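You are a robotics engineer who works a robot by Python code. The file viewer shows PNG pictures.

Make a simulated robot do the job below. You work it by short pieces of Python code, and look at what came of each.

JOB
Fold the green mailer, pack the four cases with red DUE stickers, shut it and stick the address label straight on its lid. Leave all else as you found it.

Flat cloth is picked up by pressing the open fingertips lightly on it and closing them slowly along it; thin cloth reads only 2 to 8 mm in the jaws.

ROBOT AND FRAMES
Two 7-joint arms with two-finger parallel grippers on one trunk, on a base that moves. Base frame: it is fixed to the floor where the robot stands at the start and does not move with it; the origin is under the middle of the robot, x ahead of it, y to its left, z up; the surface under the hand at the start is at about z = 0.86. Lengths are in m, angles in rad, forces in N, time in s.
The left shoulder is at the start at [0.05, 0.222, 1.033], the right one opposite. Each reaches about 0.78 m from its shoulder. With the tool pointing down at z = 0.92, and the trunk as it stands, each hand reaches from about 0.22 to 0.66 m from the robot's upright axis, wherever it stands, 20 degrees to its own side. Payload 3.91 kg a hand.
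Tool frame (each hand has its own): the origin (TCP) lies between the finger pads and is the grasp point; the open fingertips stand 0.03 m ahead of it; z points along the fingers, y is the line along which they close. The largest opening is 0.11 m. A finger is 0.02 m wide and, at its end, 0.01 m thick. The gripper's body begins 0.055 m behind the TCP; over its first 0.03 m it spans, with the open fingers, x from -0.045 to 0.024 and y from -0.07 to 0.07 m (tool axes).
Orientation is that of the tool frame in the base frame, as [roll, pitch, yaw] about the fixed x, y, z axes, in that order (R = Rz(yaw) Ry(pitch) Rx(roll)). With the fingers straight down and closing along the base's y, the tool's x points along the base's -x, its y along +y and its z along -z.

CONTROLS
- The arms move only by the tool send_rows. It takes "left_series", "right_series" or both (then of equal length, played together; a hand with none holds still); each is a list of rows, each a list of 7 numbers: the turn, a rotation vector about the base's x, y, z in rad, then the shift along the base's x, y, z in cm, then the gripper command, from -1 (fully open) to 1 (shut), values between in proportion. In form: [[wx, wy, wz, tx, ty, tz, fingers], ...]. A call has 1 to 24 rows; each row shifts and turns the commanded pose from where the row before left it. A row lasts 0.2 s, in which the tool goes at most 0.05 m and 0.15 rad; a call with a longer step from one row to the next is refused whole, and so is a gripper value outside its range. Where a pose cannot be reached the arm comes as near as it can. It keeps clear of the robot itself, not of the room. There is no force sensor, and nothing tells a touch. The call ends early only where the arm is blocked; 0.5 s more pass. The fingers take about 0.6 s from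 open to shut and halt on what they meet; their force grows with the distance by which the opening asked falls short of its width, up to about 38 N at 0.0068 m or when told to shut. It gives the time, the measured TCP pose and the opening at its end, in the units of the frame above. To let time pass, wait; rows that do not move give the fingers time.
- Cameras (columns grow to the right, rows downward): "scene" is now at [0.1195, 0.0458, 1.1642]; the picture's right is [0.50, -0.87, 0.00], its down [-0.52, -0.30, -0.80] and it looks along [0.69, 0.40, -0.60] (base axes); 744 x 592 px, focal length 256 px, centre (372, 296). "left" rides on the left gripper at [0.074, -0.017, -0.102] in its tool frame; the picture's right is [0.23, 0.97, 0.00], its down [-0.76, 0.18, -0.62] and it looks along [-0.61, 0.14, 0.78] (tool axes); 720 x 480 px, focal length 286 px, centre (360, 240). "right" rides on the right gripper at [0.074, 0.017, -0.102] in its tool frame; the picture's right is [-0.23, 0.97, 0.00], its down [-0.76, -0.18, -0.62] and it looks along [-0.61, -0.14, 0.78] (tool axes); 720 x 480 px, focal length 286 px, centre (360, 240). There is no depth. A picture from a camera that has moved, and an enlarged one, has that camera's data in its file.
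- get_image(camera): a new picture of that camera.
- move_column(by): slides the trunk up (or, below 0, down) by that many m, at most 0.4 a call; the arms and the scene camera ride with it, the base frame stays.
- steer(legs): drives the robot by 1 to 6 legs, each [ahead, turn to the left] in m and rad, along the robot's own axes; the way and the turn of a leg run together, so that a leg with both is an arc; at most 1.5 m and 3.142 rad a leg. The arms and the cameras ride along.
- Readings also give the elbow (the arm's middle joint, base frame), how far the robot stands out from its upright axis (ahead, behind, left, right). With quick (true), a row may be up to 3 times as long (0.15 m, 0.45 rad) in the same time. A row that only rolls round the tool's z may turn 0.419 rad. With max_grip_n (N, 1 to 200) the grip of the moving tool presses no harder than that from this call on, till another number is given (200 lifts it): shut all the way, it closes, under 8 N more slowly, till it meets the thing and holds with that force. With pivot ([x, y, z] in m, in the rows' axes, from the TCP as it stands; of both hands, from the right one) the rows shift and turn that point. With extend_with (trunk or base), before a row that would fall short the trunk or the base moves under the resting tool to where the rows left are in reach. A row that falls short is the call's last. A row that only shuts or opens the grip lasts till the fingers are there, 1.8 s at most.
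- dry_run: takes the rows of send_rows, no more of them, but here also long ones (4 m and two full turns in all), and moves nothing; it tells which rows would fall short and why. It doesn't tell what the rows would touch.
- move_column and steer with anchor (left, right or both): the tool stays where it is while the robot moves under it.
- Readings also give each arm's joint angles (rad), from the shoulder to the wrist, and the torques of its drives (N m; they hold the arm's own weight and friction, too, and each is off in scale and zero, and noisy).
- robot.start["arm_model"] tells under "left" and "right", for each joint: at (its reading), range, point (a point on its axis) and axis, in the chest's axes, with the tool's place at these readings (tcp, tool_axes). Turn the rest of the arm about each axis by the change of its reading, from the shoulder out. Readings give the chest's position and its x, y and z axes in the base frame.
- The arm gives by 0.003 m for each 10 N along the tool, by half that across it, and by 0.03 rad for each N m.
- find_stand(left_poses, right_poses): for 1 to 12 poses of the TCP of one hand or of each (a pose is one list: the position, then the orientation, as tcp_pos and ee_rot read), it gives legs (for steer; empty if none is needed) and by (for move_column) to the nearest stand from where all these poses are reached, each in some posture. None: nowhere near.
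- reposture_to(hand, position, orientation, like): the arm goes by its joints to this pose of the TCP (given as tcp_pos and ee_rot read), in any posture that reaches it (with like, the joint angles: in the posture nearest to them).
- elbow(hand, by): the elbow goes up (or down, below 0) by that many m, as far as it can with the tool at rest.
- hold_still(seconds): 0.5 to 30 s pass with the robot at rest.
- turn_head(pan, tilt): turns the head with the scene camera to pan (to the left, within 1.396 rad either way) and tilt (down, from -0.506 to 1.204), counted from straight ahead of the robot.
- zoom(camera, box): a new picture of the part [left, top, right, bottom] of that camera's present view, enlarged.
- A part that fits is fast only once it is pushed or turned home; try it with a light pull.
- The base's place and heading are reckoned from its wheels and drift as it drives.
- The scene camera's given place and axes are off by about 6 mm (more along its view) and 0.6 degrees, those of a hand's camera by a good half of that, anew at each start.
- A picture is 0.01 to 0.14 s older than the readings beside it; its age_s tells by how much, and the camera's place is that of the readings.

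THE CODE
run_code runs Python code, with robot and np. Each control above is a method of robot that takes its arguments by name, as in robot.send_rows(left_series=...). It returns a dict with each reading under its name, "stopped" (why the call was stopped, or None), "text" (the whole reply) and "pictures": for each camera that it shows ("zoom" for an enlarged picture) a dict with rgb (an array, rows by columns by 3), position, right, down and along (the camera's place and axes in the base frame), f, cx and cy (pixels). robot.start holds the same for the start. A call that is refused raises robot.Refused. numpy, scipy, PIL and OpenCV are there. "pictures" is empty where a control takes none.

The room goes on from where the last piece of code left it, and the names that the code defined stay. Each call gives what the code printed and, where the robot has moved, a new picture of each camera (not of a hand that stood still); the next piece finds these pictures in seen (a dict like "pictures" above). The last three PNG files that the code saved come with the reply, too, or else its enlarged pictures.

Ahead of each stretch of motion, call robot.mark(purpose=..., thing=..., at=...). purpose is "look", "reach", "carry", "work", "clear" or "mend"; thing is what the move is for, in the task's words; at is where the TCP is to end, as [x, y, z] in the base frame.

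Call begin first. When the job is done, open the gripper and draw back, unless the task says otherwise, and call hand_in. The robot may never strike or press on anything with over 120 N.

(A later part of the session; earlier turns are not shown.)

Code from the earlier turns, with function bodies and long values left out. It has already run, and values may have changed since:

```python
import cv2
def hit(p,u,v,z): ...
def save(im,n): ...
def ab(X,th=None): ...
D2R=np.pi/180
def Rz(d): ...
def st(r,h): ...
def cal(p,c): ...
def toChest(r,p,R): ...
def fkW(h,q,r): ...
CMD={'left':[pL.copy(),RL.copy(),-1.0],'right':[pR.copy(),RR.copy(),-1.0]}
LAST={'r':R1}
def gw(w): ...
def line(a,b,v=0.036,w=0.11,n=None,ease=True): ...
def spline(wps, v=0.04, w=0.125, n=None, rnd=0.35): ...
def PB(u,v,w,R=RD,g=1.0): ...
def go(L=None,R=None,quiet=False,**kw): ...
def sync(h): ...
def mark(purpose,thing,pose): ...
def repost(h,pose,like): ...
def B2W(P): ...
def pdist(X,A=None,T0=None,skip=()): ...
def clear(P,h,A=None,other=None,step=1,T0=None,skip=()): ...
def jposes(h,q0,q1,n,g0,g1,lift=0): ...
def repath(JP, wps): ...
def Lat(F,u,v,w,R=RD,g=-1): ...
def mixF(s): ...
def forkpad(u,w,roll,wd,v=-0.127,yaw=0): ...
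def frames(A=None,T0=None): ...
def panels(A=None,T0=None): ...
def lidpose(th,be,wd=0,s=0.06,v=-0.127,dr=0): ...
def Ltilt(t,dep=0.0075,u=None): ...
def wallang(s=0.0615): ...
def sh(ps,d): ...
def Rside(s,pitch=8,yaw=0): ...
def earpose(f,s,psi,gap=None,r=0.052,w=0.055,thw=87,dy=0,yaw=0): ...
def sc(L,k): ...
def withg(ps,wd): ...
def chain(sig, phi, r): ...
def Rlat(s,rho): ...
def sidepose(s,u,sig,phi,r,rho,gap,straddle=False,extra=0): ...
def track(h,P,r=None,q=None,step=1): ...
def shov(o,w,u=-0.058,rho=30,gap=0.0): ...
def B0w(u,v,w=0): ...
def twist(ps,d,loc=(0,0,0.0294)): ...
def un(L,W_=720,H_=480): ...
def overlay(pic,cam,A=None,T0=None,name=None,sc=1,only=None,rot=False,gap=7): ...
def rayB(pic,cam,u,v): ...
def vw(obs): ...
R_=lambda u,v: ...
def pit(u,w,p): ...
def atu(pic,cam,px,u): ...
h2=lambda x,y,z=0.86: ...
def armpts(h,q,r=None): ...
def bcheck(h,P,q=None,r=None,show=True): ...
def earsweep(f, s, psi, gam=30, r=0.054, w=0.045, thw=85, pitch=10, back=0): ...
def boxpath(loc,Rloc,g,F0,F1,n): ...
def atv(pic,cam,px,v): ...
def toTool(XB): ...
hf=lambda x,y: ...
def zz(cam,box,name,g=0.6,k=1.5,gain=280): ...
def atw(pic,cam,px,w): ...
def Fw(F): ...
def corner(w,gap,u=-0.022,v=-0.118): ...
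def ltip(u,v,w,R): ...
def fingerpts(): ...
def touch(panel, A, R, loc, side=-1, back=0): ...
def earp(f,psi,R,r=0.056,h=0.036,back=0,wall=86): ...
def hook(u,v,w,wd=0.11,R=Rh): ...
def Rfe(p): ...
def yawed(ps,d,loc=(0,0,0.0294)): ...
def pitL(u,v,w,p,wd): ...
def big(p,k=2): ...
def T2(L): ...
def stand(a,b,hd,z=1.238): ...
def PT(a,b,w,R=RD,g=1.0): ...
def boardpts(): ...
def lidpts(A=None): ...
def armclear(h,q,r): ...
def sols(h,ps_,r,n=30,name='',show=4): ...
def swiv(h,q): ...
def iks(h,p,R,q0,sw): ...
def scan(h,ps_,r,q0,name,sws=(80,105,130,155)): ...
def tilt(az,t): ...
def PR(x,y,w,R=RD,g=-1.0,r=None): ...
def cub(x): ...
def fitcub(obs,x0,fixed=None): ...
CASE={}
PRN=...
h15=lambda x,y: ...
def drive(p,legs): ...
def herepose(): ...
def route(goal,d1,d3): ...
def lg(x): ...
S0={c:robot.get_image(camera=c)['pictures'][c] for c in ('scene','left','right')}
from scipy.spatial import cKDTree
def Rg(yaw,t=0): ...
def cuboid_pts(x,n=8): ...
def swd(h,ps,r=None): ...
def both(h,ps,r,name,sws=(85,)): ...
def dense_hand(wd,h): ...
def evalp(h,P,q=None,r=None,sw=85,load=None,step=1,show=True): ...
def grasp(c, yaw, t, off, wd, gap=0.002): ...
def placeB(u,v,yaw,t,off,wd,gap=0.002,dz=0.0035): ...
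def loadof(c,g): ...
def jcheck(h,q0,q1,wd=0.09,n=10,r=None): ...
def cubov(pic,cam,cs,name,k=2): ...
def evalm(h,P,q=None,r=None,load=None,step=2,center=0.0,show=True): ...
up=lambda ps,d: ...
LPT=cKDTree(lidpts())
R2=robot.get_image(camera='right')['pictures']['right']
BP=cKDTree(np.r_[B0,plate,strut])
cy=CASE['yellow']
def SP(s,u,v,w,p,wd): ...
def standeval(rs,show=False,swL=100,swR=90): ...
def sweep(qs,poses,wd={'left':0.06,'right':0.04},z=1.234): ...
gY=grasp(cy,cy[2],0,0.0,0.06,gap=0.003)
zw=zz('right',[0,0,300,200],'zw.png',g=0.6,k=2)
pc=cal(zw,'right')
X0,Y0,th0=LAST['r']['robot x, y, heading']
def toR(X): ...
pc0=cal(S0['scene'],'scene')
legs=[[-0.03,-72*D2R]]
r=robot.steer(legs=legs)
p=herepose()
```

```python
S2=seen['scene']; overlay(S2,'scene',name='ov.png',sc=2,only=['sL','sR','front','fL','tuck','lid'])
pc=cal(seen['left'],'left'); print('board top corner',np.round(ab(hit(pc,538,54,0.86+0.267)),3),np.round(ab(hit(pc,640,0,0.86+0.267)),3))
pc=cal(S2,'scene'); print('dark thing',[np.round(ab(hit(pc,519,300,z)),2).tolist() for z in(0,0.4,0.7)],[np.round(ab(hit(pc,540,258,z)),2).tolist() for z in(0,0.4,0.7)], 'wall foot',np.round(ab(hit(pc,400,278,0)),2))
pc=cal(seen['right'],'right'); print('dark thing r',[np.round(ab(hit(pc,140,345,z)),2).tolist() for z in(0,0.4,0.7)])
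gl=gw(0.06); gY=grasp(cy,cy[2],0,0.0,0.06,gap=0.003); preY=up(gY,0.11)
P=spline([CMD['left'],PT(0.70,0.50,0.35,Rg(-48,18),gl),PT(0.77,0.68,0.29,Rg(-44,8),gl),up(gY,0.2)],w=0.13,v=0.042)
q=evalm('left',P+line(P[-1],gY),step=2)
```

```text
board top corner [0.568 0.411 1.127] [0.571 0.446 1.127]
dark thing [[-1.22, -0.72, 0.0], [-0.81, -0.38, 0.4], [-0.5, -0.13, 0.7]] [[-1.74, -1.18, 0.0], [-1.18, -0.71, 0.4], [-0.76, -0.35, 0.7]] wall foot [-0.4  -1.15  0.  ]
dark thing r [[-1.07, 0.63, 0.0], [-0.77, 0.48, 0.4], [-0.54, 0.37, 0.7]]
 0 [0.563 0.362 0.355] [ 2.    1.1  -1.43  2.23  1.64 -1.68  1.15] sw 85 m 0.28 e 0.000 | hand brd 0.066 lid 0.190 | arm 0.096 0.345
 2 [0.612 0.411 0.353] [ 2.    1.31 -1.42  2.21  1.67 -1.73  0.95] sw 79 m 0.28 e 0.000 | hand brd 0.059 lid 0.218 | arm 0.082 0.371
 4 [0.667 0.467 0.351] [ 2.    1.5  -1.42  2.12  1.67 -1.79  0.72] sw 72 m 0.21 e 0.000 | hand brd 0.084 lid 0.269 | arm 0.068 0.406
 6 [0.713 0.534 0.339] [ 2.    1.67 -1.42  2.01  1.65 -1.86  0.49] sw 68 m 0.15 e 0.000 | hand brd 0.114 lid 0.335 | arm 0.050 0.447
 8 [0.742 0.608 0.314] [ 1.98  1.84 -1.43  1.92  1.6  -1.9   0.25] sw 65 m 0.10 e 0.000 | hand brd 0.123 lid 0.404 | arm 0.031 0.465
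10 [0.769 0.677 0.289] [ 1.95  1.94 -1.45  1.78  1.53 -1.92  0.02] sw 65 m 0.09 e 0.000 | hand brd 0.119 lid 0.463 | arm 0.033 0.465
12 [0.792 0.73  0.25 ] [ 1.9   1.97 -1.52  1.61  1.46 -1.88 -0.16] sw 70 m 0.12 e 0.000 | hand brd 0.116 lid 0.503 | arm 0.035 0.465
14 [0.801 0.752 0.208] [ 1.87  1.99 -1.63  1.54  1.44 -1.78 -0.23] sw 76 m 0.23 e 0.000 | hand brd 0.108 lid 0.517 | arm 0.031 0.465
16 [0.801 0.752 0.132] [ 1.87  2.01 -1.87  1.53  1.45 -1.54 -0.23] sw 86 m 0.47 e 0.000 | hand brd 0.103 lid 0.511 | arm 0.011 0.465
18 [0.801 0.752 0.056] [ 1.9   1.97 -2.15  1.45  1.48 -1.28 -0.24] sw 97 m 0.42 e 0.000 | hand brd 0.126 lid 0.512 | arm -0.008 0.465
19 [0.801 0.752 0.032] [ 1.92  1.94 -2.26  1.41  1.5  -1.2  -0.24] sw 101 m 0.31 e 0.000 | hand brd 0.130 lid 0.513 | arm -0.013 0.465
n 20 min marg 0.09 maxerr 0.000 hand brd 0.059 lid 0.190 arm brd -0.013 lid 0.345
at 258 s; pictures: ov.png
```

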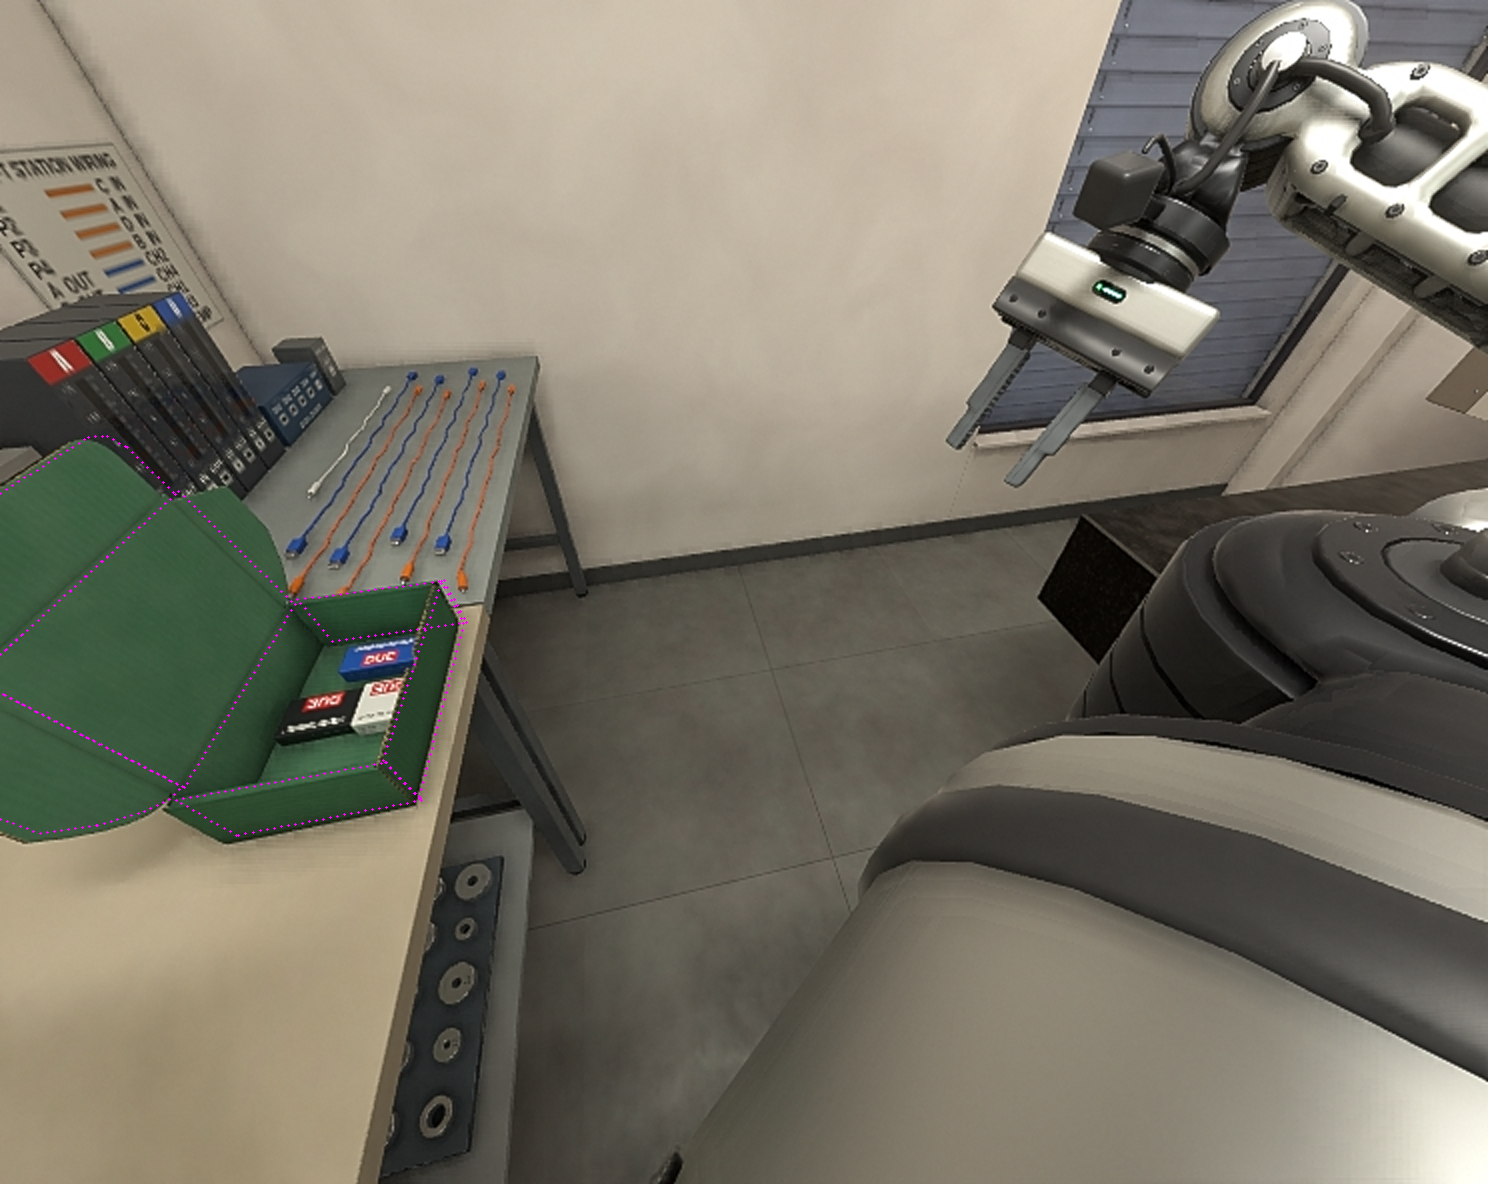

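```python
r=LAST['r']; q0=np.array(r['left_joint angles'])
PRP=cKDTree(cuboid_pts(PRN,12))
def jmin(h,q0,q1,wd=0.06,r=None):
    r=r or LAST['r']; o=[]
    for s in np.linspace(0,1,21):
        q=q0+(q1-q0)*s; p,R,P=fkW(h,q,r); X=dense_hand(wd,h)@R.T+p
        o.append((BP.query(X)[0].min(),armclear(h,q,r)[0],PRP.query(X)[0].min(),LPT.query(X)[0].min(),p[2]-0.86))
    return np.round(np.min(o,0),3)
for w_,t_,da in((0.24,5,0.0),(0.29,10,0.0),(0.33,15,0.0),(0.33,15,0.02)):
    for sw in(125,135,145):
        ps=PT(0.80+da,0.74,w_,Rg(-42,t_),gl); q1,e_=iks('left',*toChest(r,ps[0],ps[1]),[0.4,2.2,-1.1,1.6,2.2,-1.0,-0.4],sw)
        q2=evalm('left',line(ps,gY),q1,show=False)
        print(w_,t_,sw,np.round(q1,2),'sw %d e %.3f'%(swiv('left',q1),e_),'path',jmin('left',q0,q1),'end sw %d'%swiv('left',q2))
```

```text
n 6 min marg 0.39 maxerr 0.000 hand brd 0.098 lid 0.506 arm brd 0.059 lid 0.465
0.24 5 125 [ 0.6   2.21 -1.08  1.59  2.14 -1.16 -0.34] sw 125 e 0.000 path [0.031 0.051 0.083 0.157 0.184] end sw 137
n 6 min marg 0.34 maxerr 0.000 hand brd 0.098 lid 0.506 arm brd 0.067 lid 0.465
0.24 5 135 [ 0.43  2.27 -1.06  1.59  2.3  -1.06 -0.43] sw 134 e 0.000 path [0.023 0.049 0.076 0.157 0.17 ] end sw 143
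n 6 min marg 0.28 maxerr 0.000 hand brd 0.098 lid 0.506 arm brd 0.075 lid 0.465
0.24 5 145 [ 0.27  2.33 -1.07  1.59  2.48 -0.97 -0.54] sw 144 e 0.000 path [0.011 0.048 0.075 0.158 0.159] end sw 149
n 8 min marg 0.28 maxerr 0.000 hand brd 0.095 lid 0.508 arm brd 0.061 lid 0.465
0.29 10 125 [ 0.6   2.32 -1.02  1.59  2.25 -1.17 -0.41] sw 124 e 0.000 path [0.026 0.052 0.108 0.162 0.208] end sw 139
n 8 min marg 0.22 maxerr 0.000 hand brd 0.095 lid 0.508 arm brd 0.070 lid 0.465
0.29 10 135 [ 0.44  2.38 -1.04  1.59  2.42 -1.08 -0.51] sw 134 e 0.000 path [0.017 0.051 0.101 0.162 0.193] end sw 144
n 8 min marg 0.16 maxerr 0.000 hand brd 0.095 lid 0.508 arm brd 0.078 lid 0.465
0.29 10 145 [ 0.3   2.44 -1.07  1.59  2.6  -1.   -0.62] sw 144 e 0.000 path [0.01  0.05  0.099 0.163 0.181] end sw 152
n 9 min marg 0.19 maxerr 0.000 hand brd 0.093 lid 0.509 arm brd 0.064 lid 0.465
0.33 15 125 [ 0.6   2.4  -1.    1.58  2.35 -1.16 -0.47] sw 124 e 0.000 path [0.025 0.053 0.125 0.165 0.224] end sw 140
n 9 min marg 0.13 maxerr 0.000 hand brd 0.093 lid 0.509 arm brd 0.073 lid 0.465
0.33 15 135 [ 0.46  2.46 -1.03  1.58  2.52 -1.08 -0.58] sw 134 e 0.000 path [0.013 0.052 0.118 0.165 0.209] end sw 147
n 9 min marg 0.07 maxerr 0.000 hand brd 0.093 lid 0.509 arm brd 0.081 lid 0.465
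0.33 15 145 [ 0.33  2.52 -1.08  1.58  2.7  -1.02 -0.7 ] sw 144 e 0.000 path [0.007 0.051 0.116 0.166 0.196] end sw 155
n 9 min marg 0.25 maxerr 0.000 hand brd 0.101 lid 0.512 arm brd 0.065 lid 0.465
0.33 15 125 [ 0.55  2.34 -0.96  1.48  2.36 -1.19 -0.49] sw 124 e 0.000 path [0.031 0.052 0.118 0.163 0.221] end sw 141
n 9 min marg 0.18 maxerr 0.000 hand brd 0.101 lid 0.512 arm brd 0.073 lid 0.465
0.33 15 135 [ 0.42  2.4  -1.    1.48  2.53 -1.11 -0.59] sw 134 e 0.000 path [0.019 0.051 0.109 0.163 0.206] end sw 147
n 9 min marg 0.13 maxerr 0.000 hand brd 0.101 lid 0.512 arm brd 0.081 lid 0.465
0.33 15 145 [ 0.29  2.46 -1.04  1.48  2.71 -1.05 -0.71] sw 144 e 0.000 path [0.012 0.05  0.105 0.164 0.192] end sw 155
at 258 s; pictures: none, as the robot has not moved
```

```python
for mid in(PT(0.68,0.44,0.36,Rg(-50,22),gl),PT(0.72,0.46,0.36,Rg(-48,22),gl),PT(0.72,0.52,0.37,Rg(-46,22),gl)):
    P=line(CMD['left'],mid,v=0.042); qm=evalm('left',P,show=False)
    for w_,sw in((0.16,148),(0.22,145)):
        ps=up(gY,w_-0.032); q1,e_=iks('left',*toChest(r,ps[0],ps[1]),[0.4,2.2,-1.1,1.6,2.2,-1.0,-0.4],sw)
        q2=evalm('left',line(ps,gY),q1,show=False)
        print('  ',w_,sw,np.round(qm,2),np.round(q1,2),'path',jmin('left',qm,q1),'end sw %d'%swiv('left',q2))
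```

```text
n 5 min marg 0.25 maxerr 0.000 hand brd 0.071 lid 0.187 arm brd 0.073 lid 0.342
n 4 min marg 0.46 maxerr 0.000 hand brd 0.103 lid 0.511 arm brd 0.075 lid 0.465
   0.16 148 [ 1.99  1.42 -1.43  2.04  1.63 -1.75  0.71] [ 0.18  2.16 -1.1   1.54  2.39 -0.88 -0.5 ] path [0.053 0.054 0.046 0.244 0.139] end sw 149
n 6 min marg 0.34 maxerr 0.000 hand brd 0.103 lid 0.511 arm brd 0.074 lid 0.465
   0.22 145 [ 1.99  1.42 -1.43  2.04  1.63 -1.75  0.71] [ 0.24  2.26 -1.06  1.53  2.41 -1.03 -0.52] path [0.061 0.055 0.077 0.249 0.176] end sw 148
n 6 min marg 0.25 maxerr 0.000 hand brd 0.071 lid 0.186 arm brd 0.070 lid 0.341
n 4 min marg 0.46 maxerr 0.000 hand brd 0.103 lid 0.511 arm brd 0.075 lid 0.465
   0.16 148 [ 1.99  1.47 -1.43  1.94  1.59 -1.75  0.59] [ 0.18  2.16 -1.1   1.54  2.39 -0.88 -0.5 ] path [0.068 0.055 0.044 0.274 0.143] end sw 149
n 6 min marg 0.34 maxerr 0.000 hand brd 0.103 lid 0.511 arm brd 0.074 lid 0.465
   0.22 145 [ 1.99  1.47 -1.43  1.94  1.59 -1.75  0.59] [ 0.24  2.26 -1.06  1.53  2.41 -1.03 -0.52] path [0.073 0.055 0.077 0.279 0.18 ] end sw 148
n 7 min marg 0.16 maxerr 0.000 hand brd 0.068 lid 0.190 arm brd 0.055 lid 0.345
n 4 min marg 0.46 maxerr 0.000 hand brd 0.103 lid 0.511 arm brd 0.075 lid 0.465
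   0.16 148 [ 2.04  1.62 -1.38  1.99  1.62 -1.85  0.52] [ 0.18  2.16 -1.1   1.54  2.39 -0.88 -0.5 ] path [0.07  0.052 0.058 0.323 0.155] end sw 149
n 6 min marg 0.34 maxerr 0.000 hand brd 0.103 lid 0.511 arm brd 0.074 lid 0.465
   0.22 145 [ 2.04  1.62 -1.38  1.99  1.62 -1.85  0.52] [ 0.24  2.26 -1.06  1.53  2.41 -1.03 -0.52] path [0.076 0.051 0.096 0.33  0.198] end sw 148
at 258 s; pictures: none, as the robot has not moved
```

```python
mid=PT(0.72,0.47,0.36,Rg(-48,22),gl)
mark('reach','yellow case with DUE sticker',gY)
go(L=line(CMD['left'],mid,v=0.042),quiet=True)
r=LAST['r']; preY=up(gY,0.175); q1,e_=iks('left',*toChest(r,preY[0],preY[1]),[0.4,2.2,-1.1,1.6,2.2,-1.0,-0.4],148)
m=jmin('left',np.array(r['left_joint angles']),q1); print(np.round(q1,2),m)
assert m[:3].min()>0.045
r=repost('left',preY,q1); q=np.array(r['left_joint angles']); print('swivel',swiv('left',q),armclear('left',q,r))
zr=robot.zoom(camera='left',box=[170,30,530,270])['pictures']['zoom']; cubov(zr,'left',[CASE['yellow'],PRN],'ov.png')
```

```text
[ 0.19  2.25 -1.07  1.54  2.45 -0.98 -0.54] [0.072 0.056 0.074 0.287 0.176]
None
l B [0.3061 0.7298 0.2071] err mm [ 0.6  1.  -0.1] rot [-0.002  0.002  0.002] w 0.0601 q [ 0.25  2.23 -1.07  1.53  2.38 -1.02 -0.5 ] tq [2.05, 12.83, 6.65, -4.01, 0.0, 0.15, 0.05]
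r B [-0.5958  0.1076  0.3237] err mm [-0.3  0.4  0.1] rot [ 0.001 -0.002 -0.001] w 0.0401 q [ 1.54  2.14 -1.13  2.01 -0.92  1.72 -1.6 ] tq [-0.47, -0.45, 4.96, -1.05, 0.35, -0.27, -0.12]
swivel 144.00545394489498 (np.float64(0.16272285314726861), np.float64(0.4652233548847689))
at 263 s; pictures: scene, left, ov.png
```

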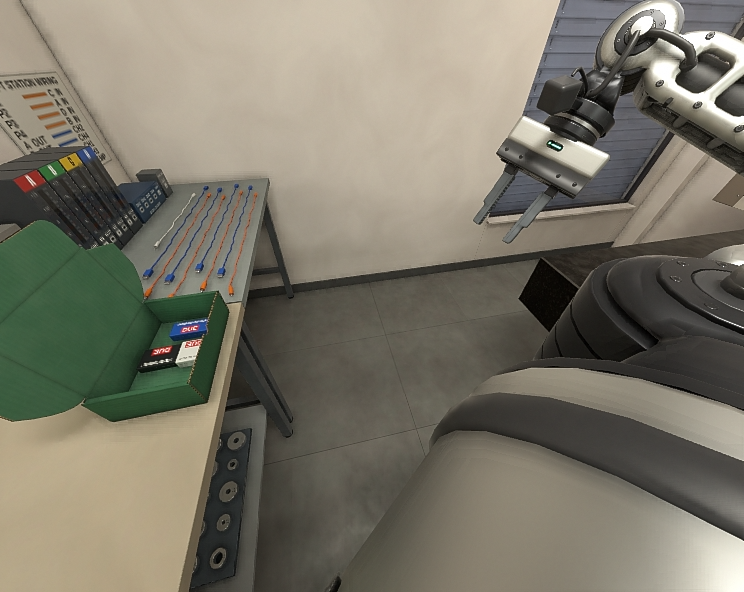

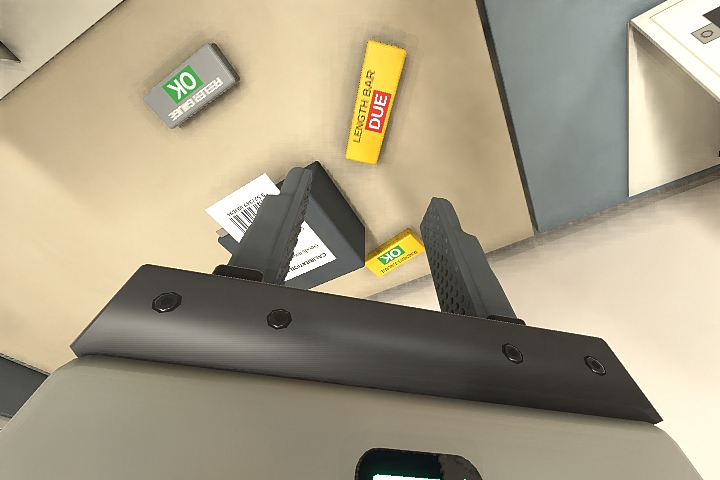

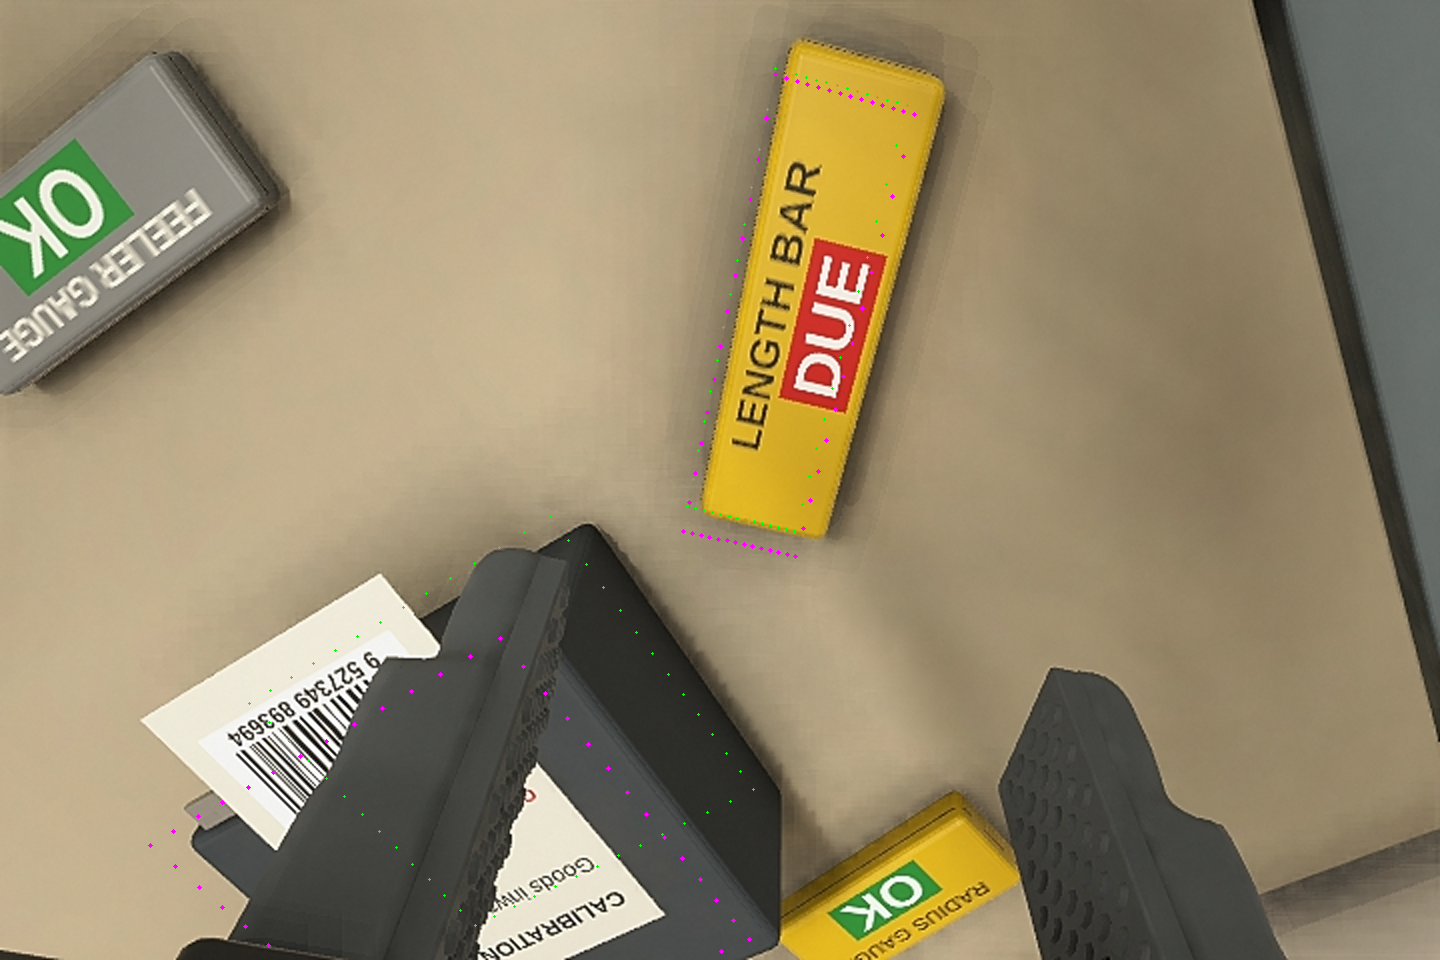

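```python
zy=zr
oy=[((-1,-1,1),(792,38)),((-1,1,1),(948,80)),((1,1,1),(823,540)),((1,-1,1),(701,512))]
yy=fitcub([(zy,'left',2,oy)],CASE['yellow'],{5:0.017})
off=yy[:2]-CASE['yellow'][:2]; print('drift',off)
CASE['yellow']=yy; cy=yy; PRN[:2]+=off; PRP=cKDTree(cuboid_pts(PRN,12))
gY=grasp(cy,cy[2],0,0.0,0.056,gap=0.0035)
P=spline([CMD['left'],up(gY,0.08),gY],v=0.036)
q=evalm('left',P,step=1); print('printer',[round(PRP.query(dense_hand(0.056,'left')@p[1].T+p[0])[0].min(),3) for p in P])
LABY=[atw(zy,'left',hf(*px),0.0735) for px in((141,719),(381,574),(665,914))]; print(np.round([ab(B2W(x)) for x in LABY],4))
```

```text
[  0.7992   0.7592 -41.5253   0.1053   0.0337   0.017 ] res [0.2 0.2 0.2 0.3]
drift [-0.0021  0.0076]
 0 [0.801 0.754 0.182] [ 0.24  2.19 -1.1   1.54  2.36 -0.95 -0.49] sw 144 m 0.38 e 0.000 | hand brd 0.102 lid 0.515 | arm 0.148 0.465
 1 [0.8   0.756 0.153] [ 0.23  2.13 -1.13  1.54  2.34 -0.89 -0.48] sw 146 m 0.43 e 0.000 | hand brd 0.101 lid 0.515 | arm 0.131 0.465
 2 [0.799 0.758 0.12 ] [ 0.21  2.06 -1.16  1.52  2.32 -0.82 -0.47] sw 147 m 0.50 e 0.000 | hand brd 0.100 lid 0.517 | arm 0.114 0.465
 3 [0.799 0.759 0.088] [ 0.19  1.99 -1.17  1.49  2.3  -0.77 -0.46] sw 147 m 0.57 e 0.000 | hand brd 0.108 lid 0.517 | arm 0.098 0.465
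 4 [0.799 0.759 0.058] [ 0.16  1.91 -1.18  1.45  2.27 -0.72 -0.45] sw 148 m 0.59 e 0.000 | hand brd 0.122 lid 0.518 | arm 0.083 0.465
 5 [0.799 0.759 0.033] [ 0.14  1.85 -1.18  1.41  2.25 -0.69 -0.44] sw 148 m 0.61 e 0.000 | hand brd 0.128 lid 0.519 | arm 0.072 0.465
n 6 min marg 0.38 maxerr 0.000 hand brd 0.100 lid 0.515 arm brd 0.072 lid 0.465
printer [np.float64(0.095), np.float64(0.073), np.float64(0.058), np.float64(0.055), np.float64(0.054), np.float64(0.035)]
[[0.7887 0.5804 0.9337]
 [0.7875 0.6568 0.9337]
 [0.9029 0.6589 0.9337]]
at 263 s; pictures: none, as the robot has not moved
```

```python
go(L=P+[withg(gY,0.025)]); q=np.array(LAST['r']['left_joint angles']); print('swivel',swiv('left',q),armclear('left',q,LAST['r']))
zl4=zz('left',[20,120,290,300],'zl4.png',g=0.8,k=2,gain=255)
```

```text
l B [0.3051 0.7374 0.032 ] err mm [ 1.6  0.9 -0.7] rot [ 0.001  0.005 -0.   ] w 0.0334 q [ 0.16  1.84 -1.18  1.39  2.24 -0.71 -0.44] tq [2.83, 13.18, 5.31, -3.16, 0.01, 0.04, 0.06]
r B [-0.5957  0.1073  0.3236] err mm [-0.3  0.2  0. ] rot [ 0.001 -0.002  0.   ] w 0.0401 q [ 1.54  2.14 -1.13  2.01 -0.92  1.72 -1.6 ] tq [-0.41, -0.05, 4.93, -0.86, 0.38, -0.25, -0.1]
swivel 147.6026979539974 (np.float64(0.07090562494539099), np.float64(0.46509393077818645))
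at 265 s; pictures: scene, left, zl4.png
```

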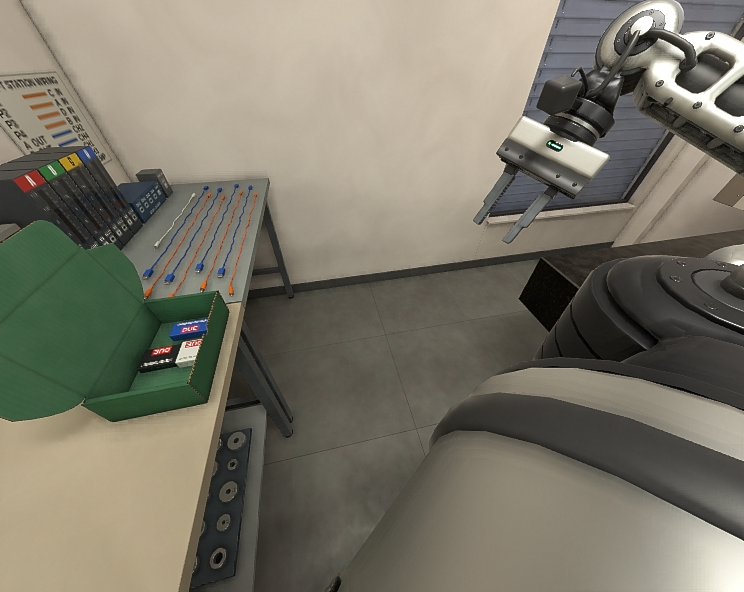

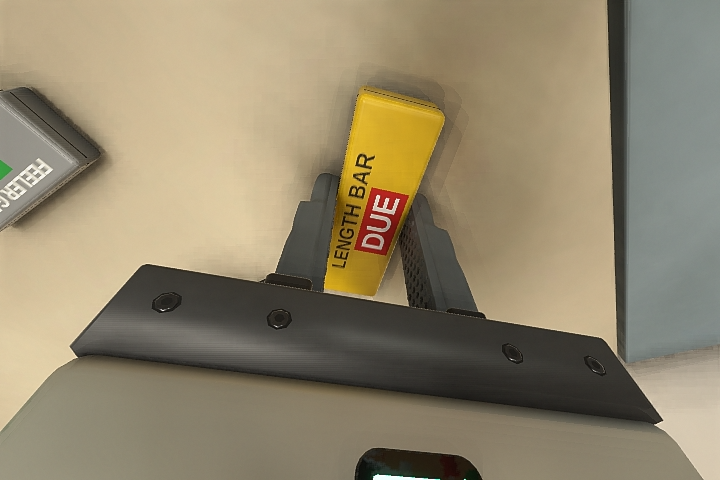

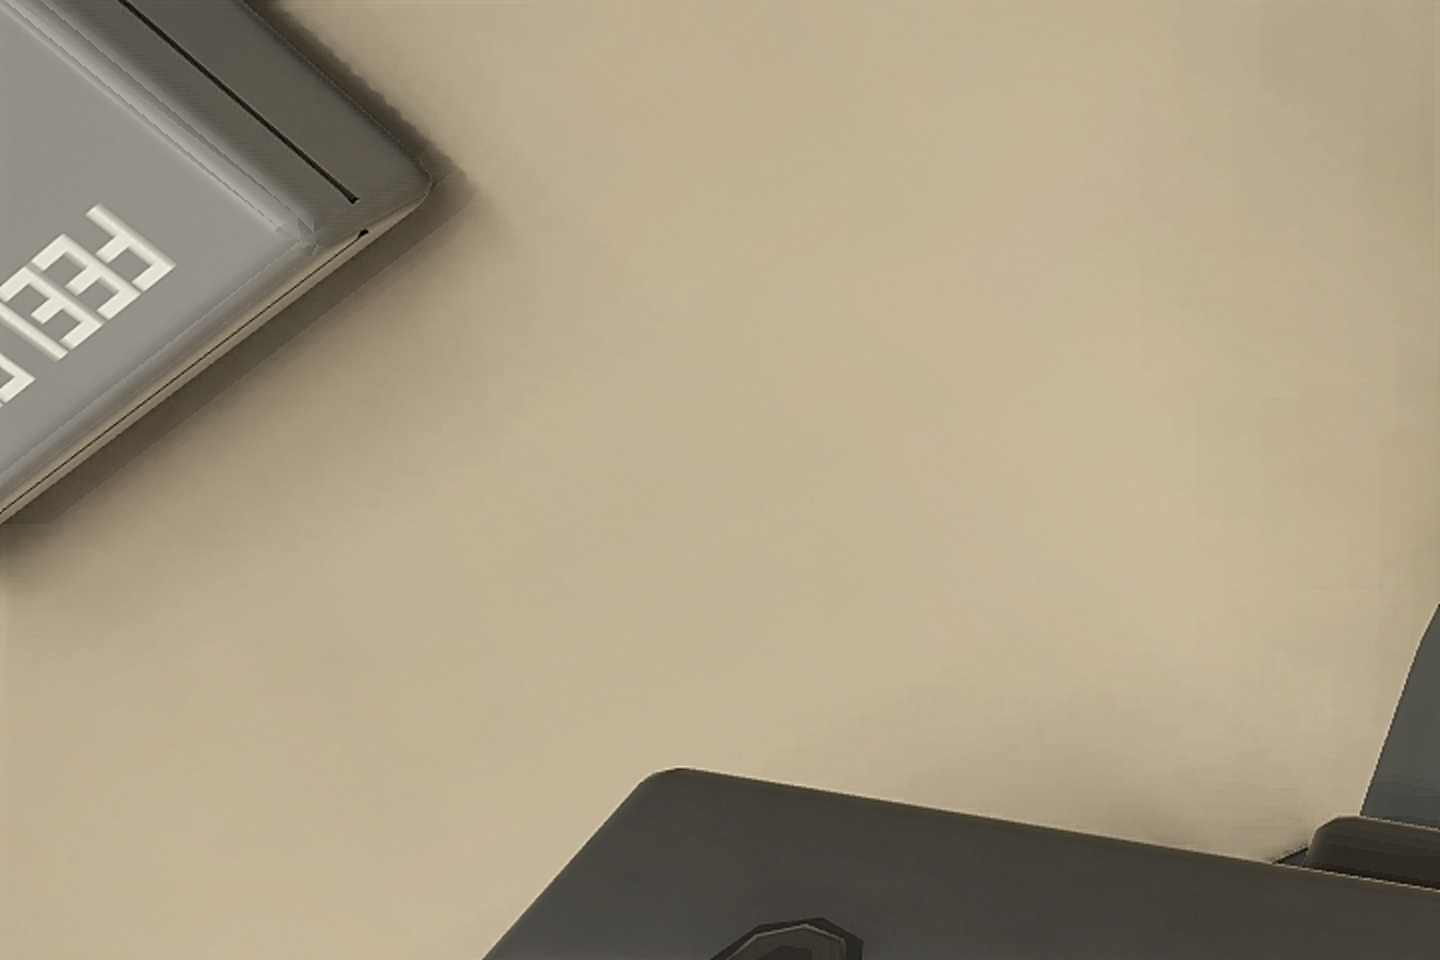

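```python
g=CMD['left'][2]; gm=[*st(LAST['r'],'left'),g]; ldY=loadof(cy,gm); zYg=gm[0][2]-0.8602; RYg=gm[1]
def jmin(h,q0,q1,wd=0.06,r=None,load=None):
    r=r or LAST['r']; o=[]
    for s in np.linspace(0,1,21):
        q=q0+(q1-q0)*s; p,R,P=fkW(h,q,r); L=dense_hand(wd,h); L=L if load is None else np.r_[L,load]; X=L@R.T+p
        o.append((BP.query(X)[0].min(),armclear(h,q,r)[0],PRP.query(X)[0].min(),LPT.query(X)[0].min(),p[2]-0.86))
    return np.round(np.min(o,0),3)
hi=withg(up(gY,0.2),0.025); Pa=line(CMD['left'],hi,v=0.042); qa=evalm('left',Pa,load=ldY,show=False); r=LAST['r']
trL=PR(0.39,0.14,0.355,Rg(0,24),g)
for m_ in(PT(0.72,0.45,0.37,Rg(-48,22),g),PT(0.72,0.38,0.37,Rg(-50,24),g),PT(0.68,0.33,0.37,Rg(-52,25),g)):
    for sw in(85,100):
        q1,e_=iks('left',*toChest(r,m_[0],m_[1]),[2.0,1.3,-1.5,2.0,1.6,-1.7,0.7],sw); print(np.round(q1,2),'sw %d'%swiv('left',q1),jmin('left',qa,q1,0.033,load=ldY))
        q2=evalm('left',line(m_,trL,v=0.042),q1,load=ldY,show=False); print('   ',np.round(q2,2),'sw %d'%swiv('left',q2))
legs=route((0.10,-0.04,3),0.0,0.22); print(np.round(legs,3)); D=drive(herepose(),legs); print(np.round(D[9::10],2))
```

```text
n 5 min marg 0.29 maxerr 0.000 hand brd 0.100 lid 0.517 arm brd 0.085 lid 0.465
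[ 2.94  1.35 -2.49  1.9   1.72 -1.59  0.58] sw 84 [0.059 0.037 0.05  0.245 0.14 ]
n 7 min marg 0.04 maxerr 0.000 hand brd 0.048 lid 0.172 arm brd 0.115 lid 0.326
    [ 2.68  0.63 -2.21  2.15  1.96 -1.14  1.25] sw 129
[ 2.97  1.33 -2.53  1.9   1.73 -1.57  0.58] sw 86 [0.059 0.037 0.048 0.241 0.138]
n 7 min marg 0.01 maxerr 0.000 hand brd 0.048 lid 0.172 arm brd 0.117 lid 0.326
    [ 2.7   0.62 -2.23  2.15  1.97 -1.12  1.25] sw 130
[ 2.27  1.23 -1.83  1.8   1.63 -1.57  0.64] sw 84 [0.078 0.051 0.05  0.228 0.151]
n 6 min marg 0.37 maxerr 0.000 hand brd 0.058 lid 0.166 arm brd 0.104 lid 0.321
    [ 2.27  0.77 -1.75  2.15  1.75 -1.48  1.35] sw 106
[ 2.71  1.12 -2.41  1.8   1.79 -1.36  0.62] sw 99 [0.064 0.046 0.032 0.2   0.123]
n 6 min marg 0.16 maxerr 0.000 hand brd 0.058 lid 0.166 arm brd 0.138 lid 0.321
    [ 2.66  0.64 -2.18  2.15  1.94 -1.16  1.26] sw 127
[ 2.05  1.09 -1.6   1.81  1.57 -1.59  0.78] sw 84 [0.069 0.049 0.048 0.181 0.148]
n 5 min marg 0.37 maxerr 0.000 hand brd 0.071 lid 0.156 arm brd 0.101 lid 0.311
    [ 2.09  0.78 -1.55  2.15  1.68 -1.61  1.37] sw 98
[ 2.45  1.03 -2.12  1.81  1.73 -1.39  0.76] sw 99 [0.057 0.048 0.034 0.162 0.128]
n 5 min marg 0.36 maxerr 0.000 hand brd 0.071 lid 0.156 arm brd 0.134 lid 0.311
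    [ 2.49  0.72 -1.99  2.15  1.84 -1.31  1.32] sw 117
[[ 0.    -0.959]
 [ 0.469  0.   ]
 [ 0.22   1.982]]
[[ 0.16  0.55 -1.45]
 [ 0.16  0.55 -1.93]
 [ 0.07  0.33 -1.93]
 [-0.01  0.11 -1.93]
 [ 0.    0.01 -0.94]
 [ 0.1  -0.04  0.05]]
at 265 s; pictures: none, as the robot has not moved
```

```python
P=spline([CMD['left'],withg(up(gY,0.14),0.025),PT(0.78,0.66,0.31,Rg(-45,12),g),PT(0.71,0.44,0.37,Rg(-50,22),g),PT(0.62,0.33,0.37,Rg(-54,24),g),trL],v=0.042)
qq=evalm('left',P,load=ldY,step=2)
m_=PT(0.70,0.36,0.37,Rg(-51,24),g)
for hi in(PT(0.79,0.72,0.29,Rg(-43,8),g),PT(0.78,0.66,0.31,Rg(-45,12),g)):
    Pa=spline([CMD['left'],withg(up(gY,0.14),0.025),hi],v=0.042); qa=evalm('left',Pa,load=ldY,show=False)
    q1,e_=iks('left',*toChest(r,m_[0],m_[1]),[2.0,1.3,-1.5,2.0,1.6,-1.7,0.7],85); print(np.round(qa,2),np.round(q1,2),jmin('left',qa,q1,0.033,load=ldY))
    q1,e_=iks('left',*toChest(r,trL[0],trL[1]),[2.0,1.0,-1.5,2.0,1.6,-1.7,1.2],90); print('direct',np.round(q1,2),jmin('left',qa,q1,0.033,load=ldY))
```

```text
0 [0.799 0.759 0.062] [ 0.18  1.92 -1.18  1.45  2.27 -0.73 -0.45] sw 147 m 0.60 e 0.000 | hand brd 0.111 lid 0.518 | arm 0.084 0.465
 2 [0.799 0.759 0.127] [ 0.23  2.08 -1.16  1.52  2.32 -0.84 -0.47] sw 146 m 0.49 e 0.000 | hand brd 0.100 lid 0.517 | arm 0.116 0.465
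 4 [0.796 0.743 0.195] [ 0.27  2.23 -1.09  1.59  2.36 -0.94 -0.47] sw 143 m 0.34 e 0.000 | hand brd 0.097 lid 0.506 | arm 0.153 0.465
 6 [0.787 0.698 0.258] [ 0.32  2.36 -0.97  1.71  2.41 -0.97 -0.41] sw 139 m 0.20 e 0.000 | hand brd 0.109 lid 0.478 | arm 0.179 0.465
 8 [0.774 0.643 0.314] [ 0.33  2.47 -0.81  1.79  2.46 -0.99 -0.32] sw 137 m 0.10 e 0.000 | hand brd 0.134 lid 0.448 | arm 0.182 0.465
10 [0.75  0.566 0.336] [ 0.25  2.53 -0.61  1.89  2.5  -0.92 -0.16] sw 139 m 0.03 e 0.000 | hand brd 0.129 lid 0.384 | arm 0.182 0.465
12 [0.726 0.49  0.356] [ 0.15  2.56 -0.37  1.93  2.5  -0.88  0.03] sw 141 m 0.00 e 0.000 | hand brd 0.117 lid 0.320 | arm 0.182 0.432
14 [0.692 0.418 0.37 ] [ 0.04  2.56 -0.1   1.95  2.42 -0.87  0.27] sw 141 m 0.00 e 0.000 | hand brd 0.098 lid 0.259 | arm 0.182 0.385
16 [0.643 0.358 0.37 ] [-0.09  2.56  0.18  1.97  2.31 -0.88  0.53] sw 141 m 0.00 e 0.000 | hand brd 0.071 lid 0.203 | arm 0.182 0.338
18 [0.582 0.323 0.366] [-0.2   2.57  0.44  2.04  2.18 -0.92  0.81] sw 139 m 0.00 e 0.000 | hand brd 0.067 lid 0.163 | arm 0.181 0.317
20 [0.519 0.312 0.358] [-0.3   2.57  0.69  2.13  2.08 -1.    1.08] sw 137 m 0.00 e 0.000 | hand brd 0.093 lid 0.164 | arm 0.180 0.321
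21 [0.491 0.307 0.355] [-0.38  2.57  0.84  2.15  2.02 -1.06  1.21] sw 134 m 0.00 e 0.000 | hand brd 0.114 lid 0.172 | arm 0.178 0.326
n 22 min marg 0.00 maxerr 0.000 hand brd 0.067 lid 0.160 arm brd 0.084 lid 0.317
n 8 min marg 0.16 maxerr 0.000 hand brd 0.099 lid 0.508 arm brd 0.084 lid 0.465
[ 0.37  2.41 -0.99  1.64  2.45 -1.06 -0.48] [ 2.16  1.18 -1.72  1.82  1.61 -1.59  0.71] [0.072 0.052 0.094 0.21  0.189]
direct [ 1.92  0.76 -1.36  2.15  1.62 -1.74  1.38] [0.002 0.044 0.102 0.115 0.184]
n 9 min marg 0.11 maxerr 0.000 hand brd 0.097 lid 0.463 arm brd 0.084 lid 0.465
[ 0.35  2.45 -0.85  1.75  2.45 -1.01 -0.36] [ 2.16  1.18 -1.72  1.82  1.61 -1.59  0.71] [0.07  0.053 0.119 0.21  0.214]
direct [ 1.92  0.76 -1.36  2.15  1.62 -1.74  1.38] [0.004 0.045 0.133 0.121 0.209]
at 265 s; pictures: none, as the robot has not moved
```

```python
mark('carry','yellow case with DUE sticker',PB(0.008,0.063,0.036))
go(L=Pa,quiet=True); r=LAST['r']
q1,e_=iks('left',*toChest(r,m_[0],m_[1]),[2.0,1.3,-1.5,2.0,1.6,-1.7,0.7],85); m=jmin('left',np.array(r['left_joint angles']),q1,0.033,load=ldY); print(m); assert m[:3].min()>0.045 and r['left_grip_width']>0.03
r=repost('left',m_,q1)
P=line(CMD['left'],trL,v=0.042); evalm('left',P,load=ldY,show=False)
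go(L=P)
qs={h:np.array(LAST['r'][h+'_joint angles']) for h in('left','right')}
sweep(qs,[(x,y,int(t/D2R)) for x,y,t in drive(herepose(),legs)[4::5]],{'left':0.033,'right':0.04})
```

```text
[0.08  0.053 0.129 0.213 0.229]
None
l B [0.2006 0.3385 0.3698] err mm [0.8 0.1 0. ] rot [ 0.005  0.003 -0.001] w 0.0332 q [ 2.1   1.18 -1.64  1.81  1.6  -1.62  0.7 ] tq [8.31, -4.72, 10.96, -1.98, -0.29, 0.37, -0.02]
r B [-0.5955  0.1072  0.3235] err mm [-0.1  0.  -0.1] rot [ 0.001 -0.002  0.   ] w 0.0401 q [ 1.54  2.14 -1.13  2.   -0.92  1.72 -1.6 ] tq [-0.23, 0.4, 4.75, -0.92, 0.39, -0.26, -0.13]
n 6 min marg 0.37 maxerr 0.000 hand brd 0.060 lid 0.163 arm brd 0.099 lid 0.319
l B [-0.0115  0.2881  0.3551] err mm [-1.6  0.7  0.3] rot [-0.004  0.001 -0.005] w 0.0332 q [ 2.12  0.78 -1.58  2.15  1.7  -1.58  1.37] tq [7.9, -1.2, 9.37, -4.03, -0.65, 0.2, -0.02]
r B [-0.5955  0.1073  0.3236] err mm [-0.1  0.1  0. ] rot [ 0.001 -0.002  0.   ] w 0.0401 q [ 1.54  2.14 -1.13  2.01 -0.92  1.72 -1.6 ] tq [-0.26, -0.31, 4.7, -0.89, 0.38, -0.27, -0.1]
0.16 0.55  -69 | l hand brd 0.192 lid 0.190 arm 0.127 0.305 | r hand brd 0.690 lid 0.627 arm 0.521 0.559
0.16 0.55  -83 | l hand brd 0.272 lid 0.246 arm 0.132 0.256 | r hand brd 0.732 lid 0.713 arm 0.545 0.602
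0.16 0.55  -96 | l hand brd 0.350 lid 0.291 arm 0.148 0.202 | r hand brd 0.764 lid 0.785 arm 0.557 0.637
0.16 0.55 -110 | l hand brd 0.411 lid 0.353 arm 0.188 0.199 | r hand brd 0.788 lid 0.853 arm 0.559 0.669
0.11 0.44 -110 | l hand brd 0.491 lid 0.384 arm 0.242 0.214 | r hand brd 0.822 lid 0.850 arm 0.590 0.639
0.07 0.33 -110 | l hand brd 0.583 lid 0.417 arm 0.321 0.245 | r hand brd 0.868 lid 0.861 arm 0.626 0.629
0.03 0.22 -110 | l hand brd 0.681 lid 0.457 arm 0.416 0.286 | r hand brd 0.927 lid 0.887 arm 0.678 0.639
-0.01 0.11 -110 | l hand brd 0.784 lid 0.511 arm 0.519 0.330 | r hand brd 0.997 lid 0.927 arm 0.744 0.668
-0.02 0.06  -82 | l hand brd 0.717 lid 0.394 arm 0.465 0.217 | r hand brd 1.067 lid 0.872 arm 0.809 0.664
0.00 0.01  -53 | l hand brd 0.595 lid 0.261 arm 0.361 0.177 | r hand brd 1.079 lid 0.743 arm 0.832 0.590
0.05 -0.03  -25 | l hand brd 0.430 lid 0.129 arm 0.249 0.227 | r hand brd 1.024 lid 0.586 arm 0.805 0.487
0.10 -0.04    2 | l hand brd 0.284 lid 0.110 arm 0.278 0.255 | r hand brd 0.881 lid 0.403 arm 0.730 0.376
at 273 s; pictures: scene, left
```

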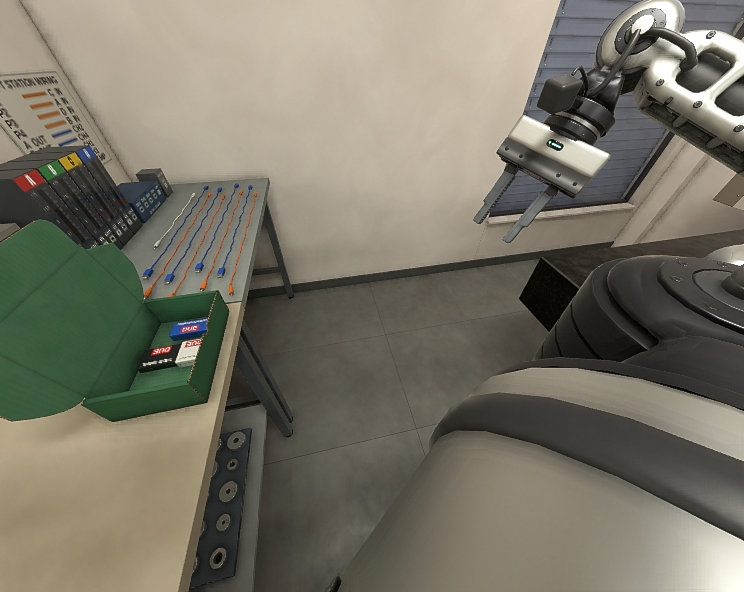

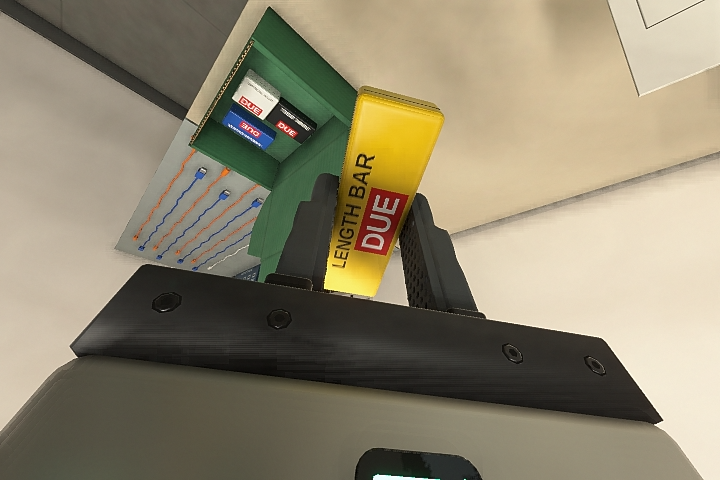

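```python
legs=route((0.10,-0.035,3),0.0,0.18); print(np.round(legs,3))
r=robot.steer(legs=legs); LAST['r']=r; print(r['stopped']); sync('left'); sync('right'); p=herepose(); print(np.round([p[0],p[1],p[2]/D2R],3),r['t'],r['chest position'])
r=robot.turn_head(pan=0.05,tilt=0.72); LAST['r']=r
S3=robot.get_image(camera='scene')['pictures']['scene']; overlay(S3,'scene',name='ov.png',sc=2,only=['sL','sR','front','fL','fR','tuck','lid'])
```

```text
[[ 0.    -0.911]
 [ 0.486  0.   ]
 [ 0.18   1.934]]
None
[ 0.107 -0.024  1.97 ] 282.5 [0.1101, 0.0063, 1.2311]
at 284 s; pictures: scene, right, left, ov.png
```

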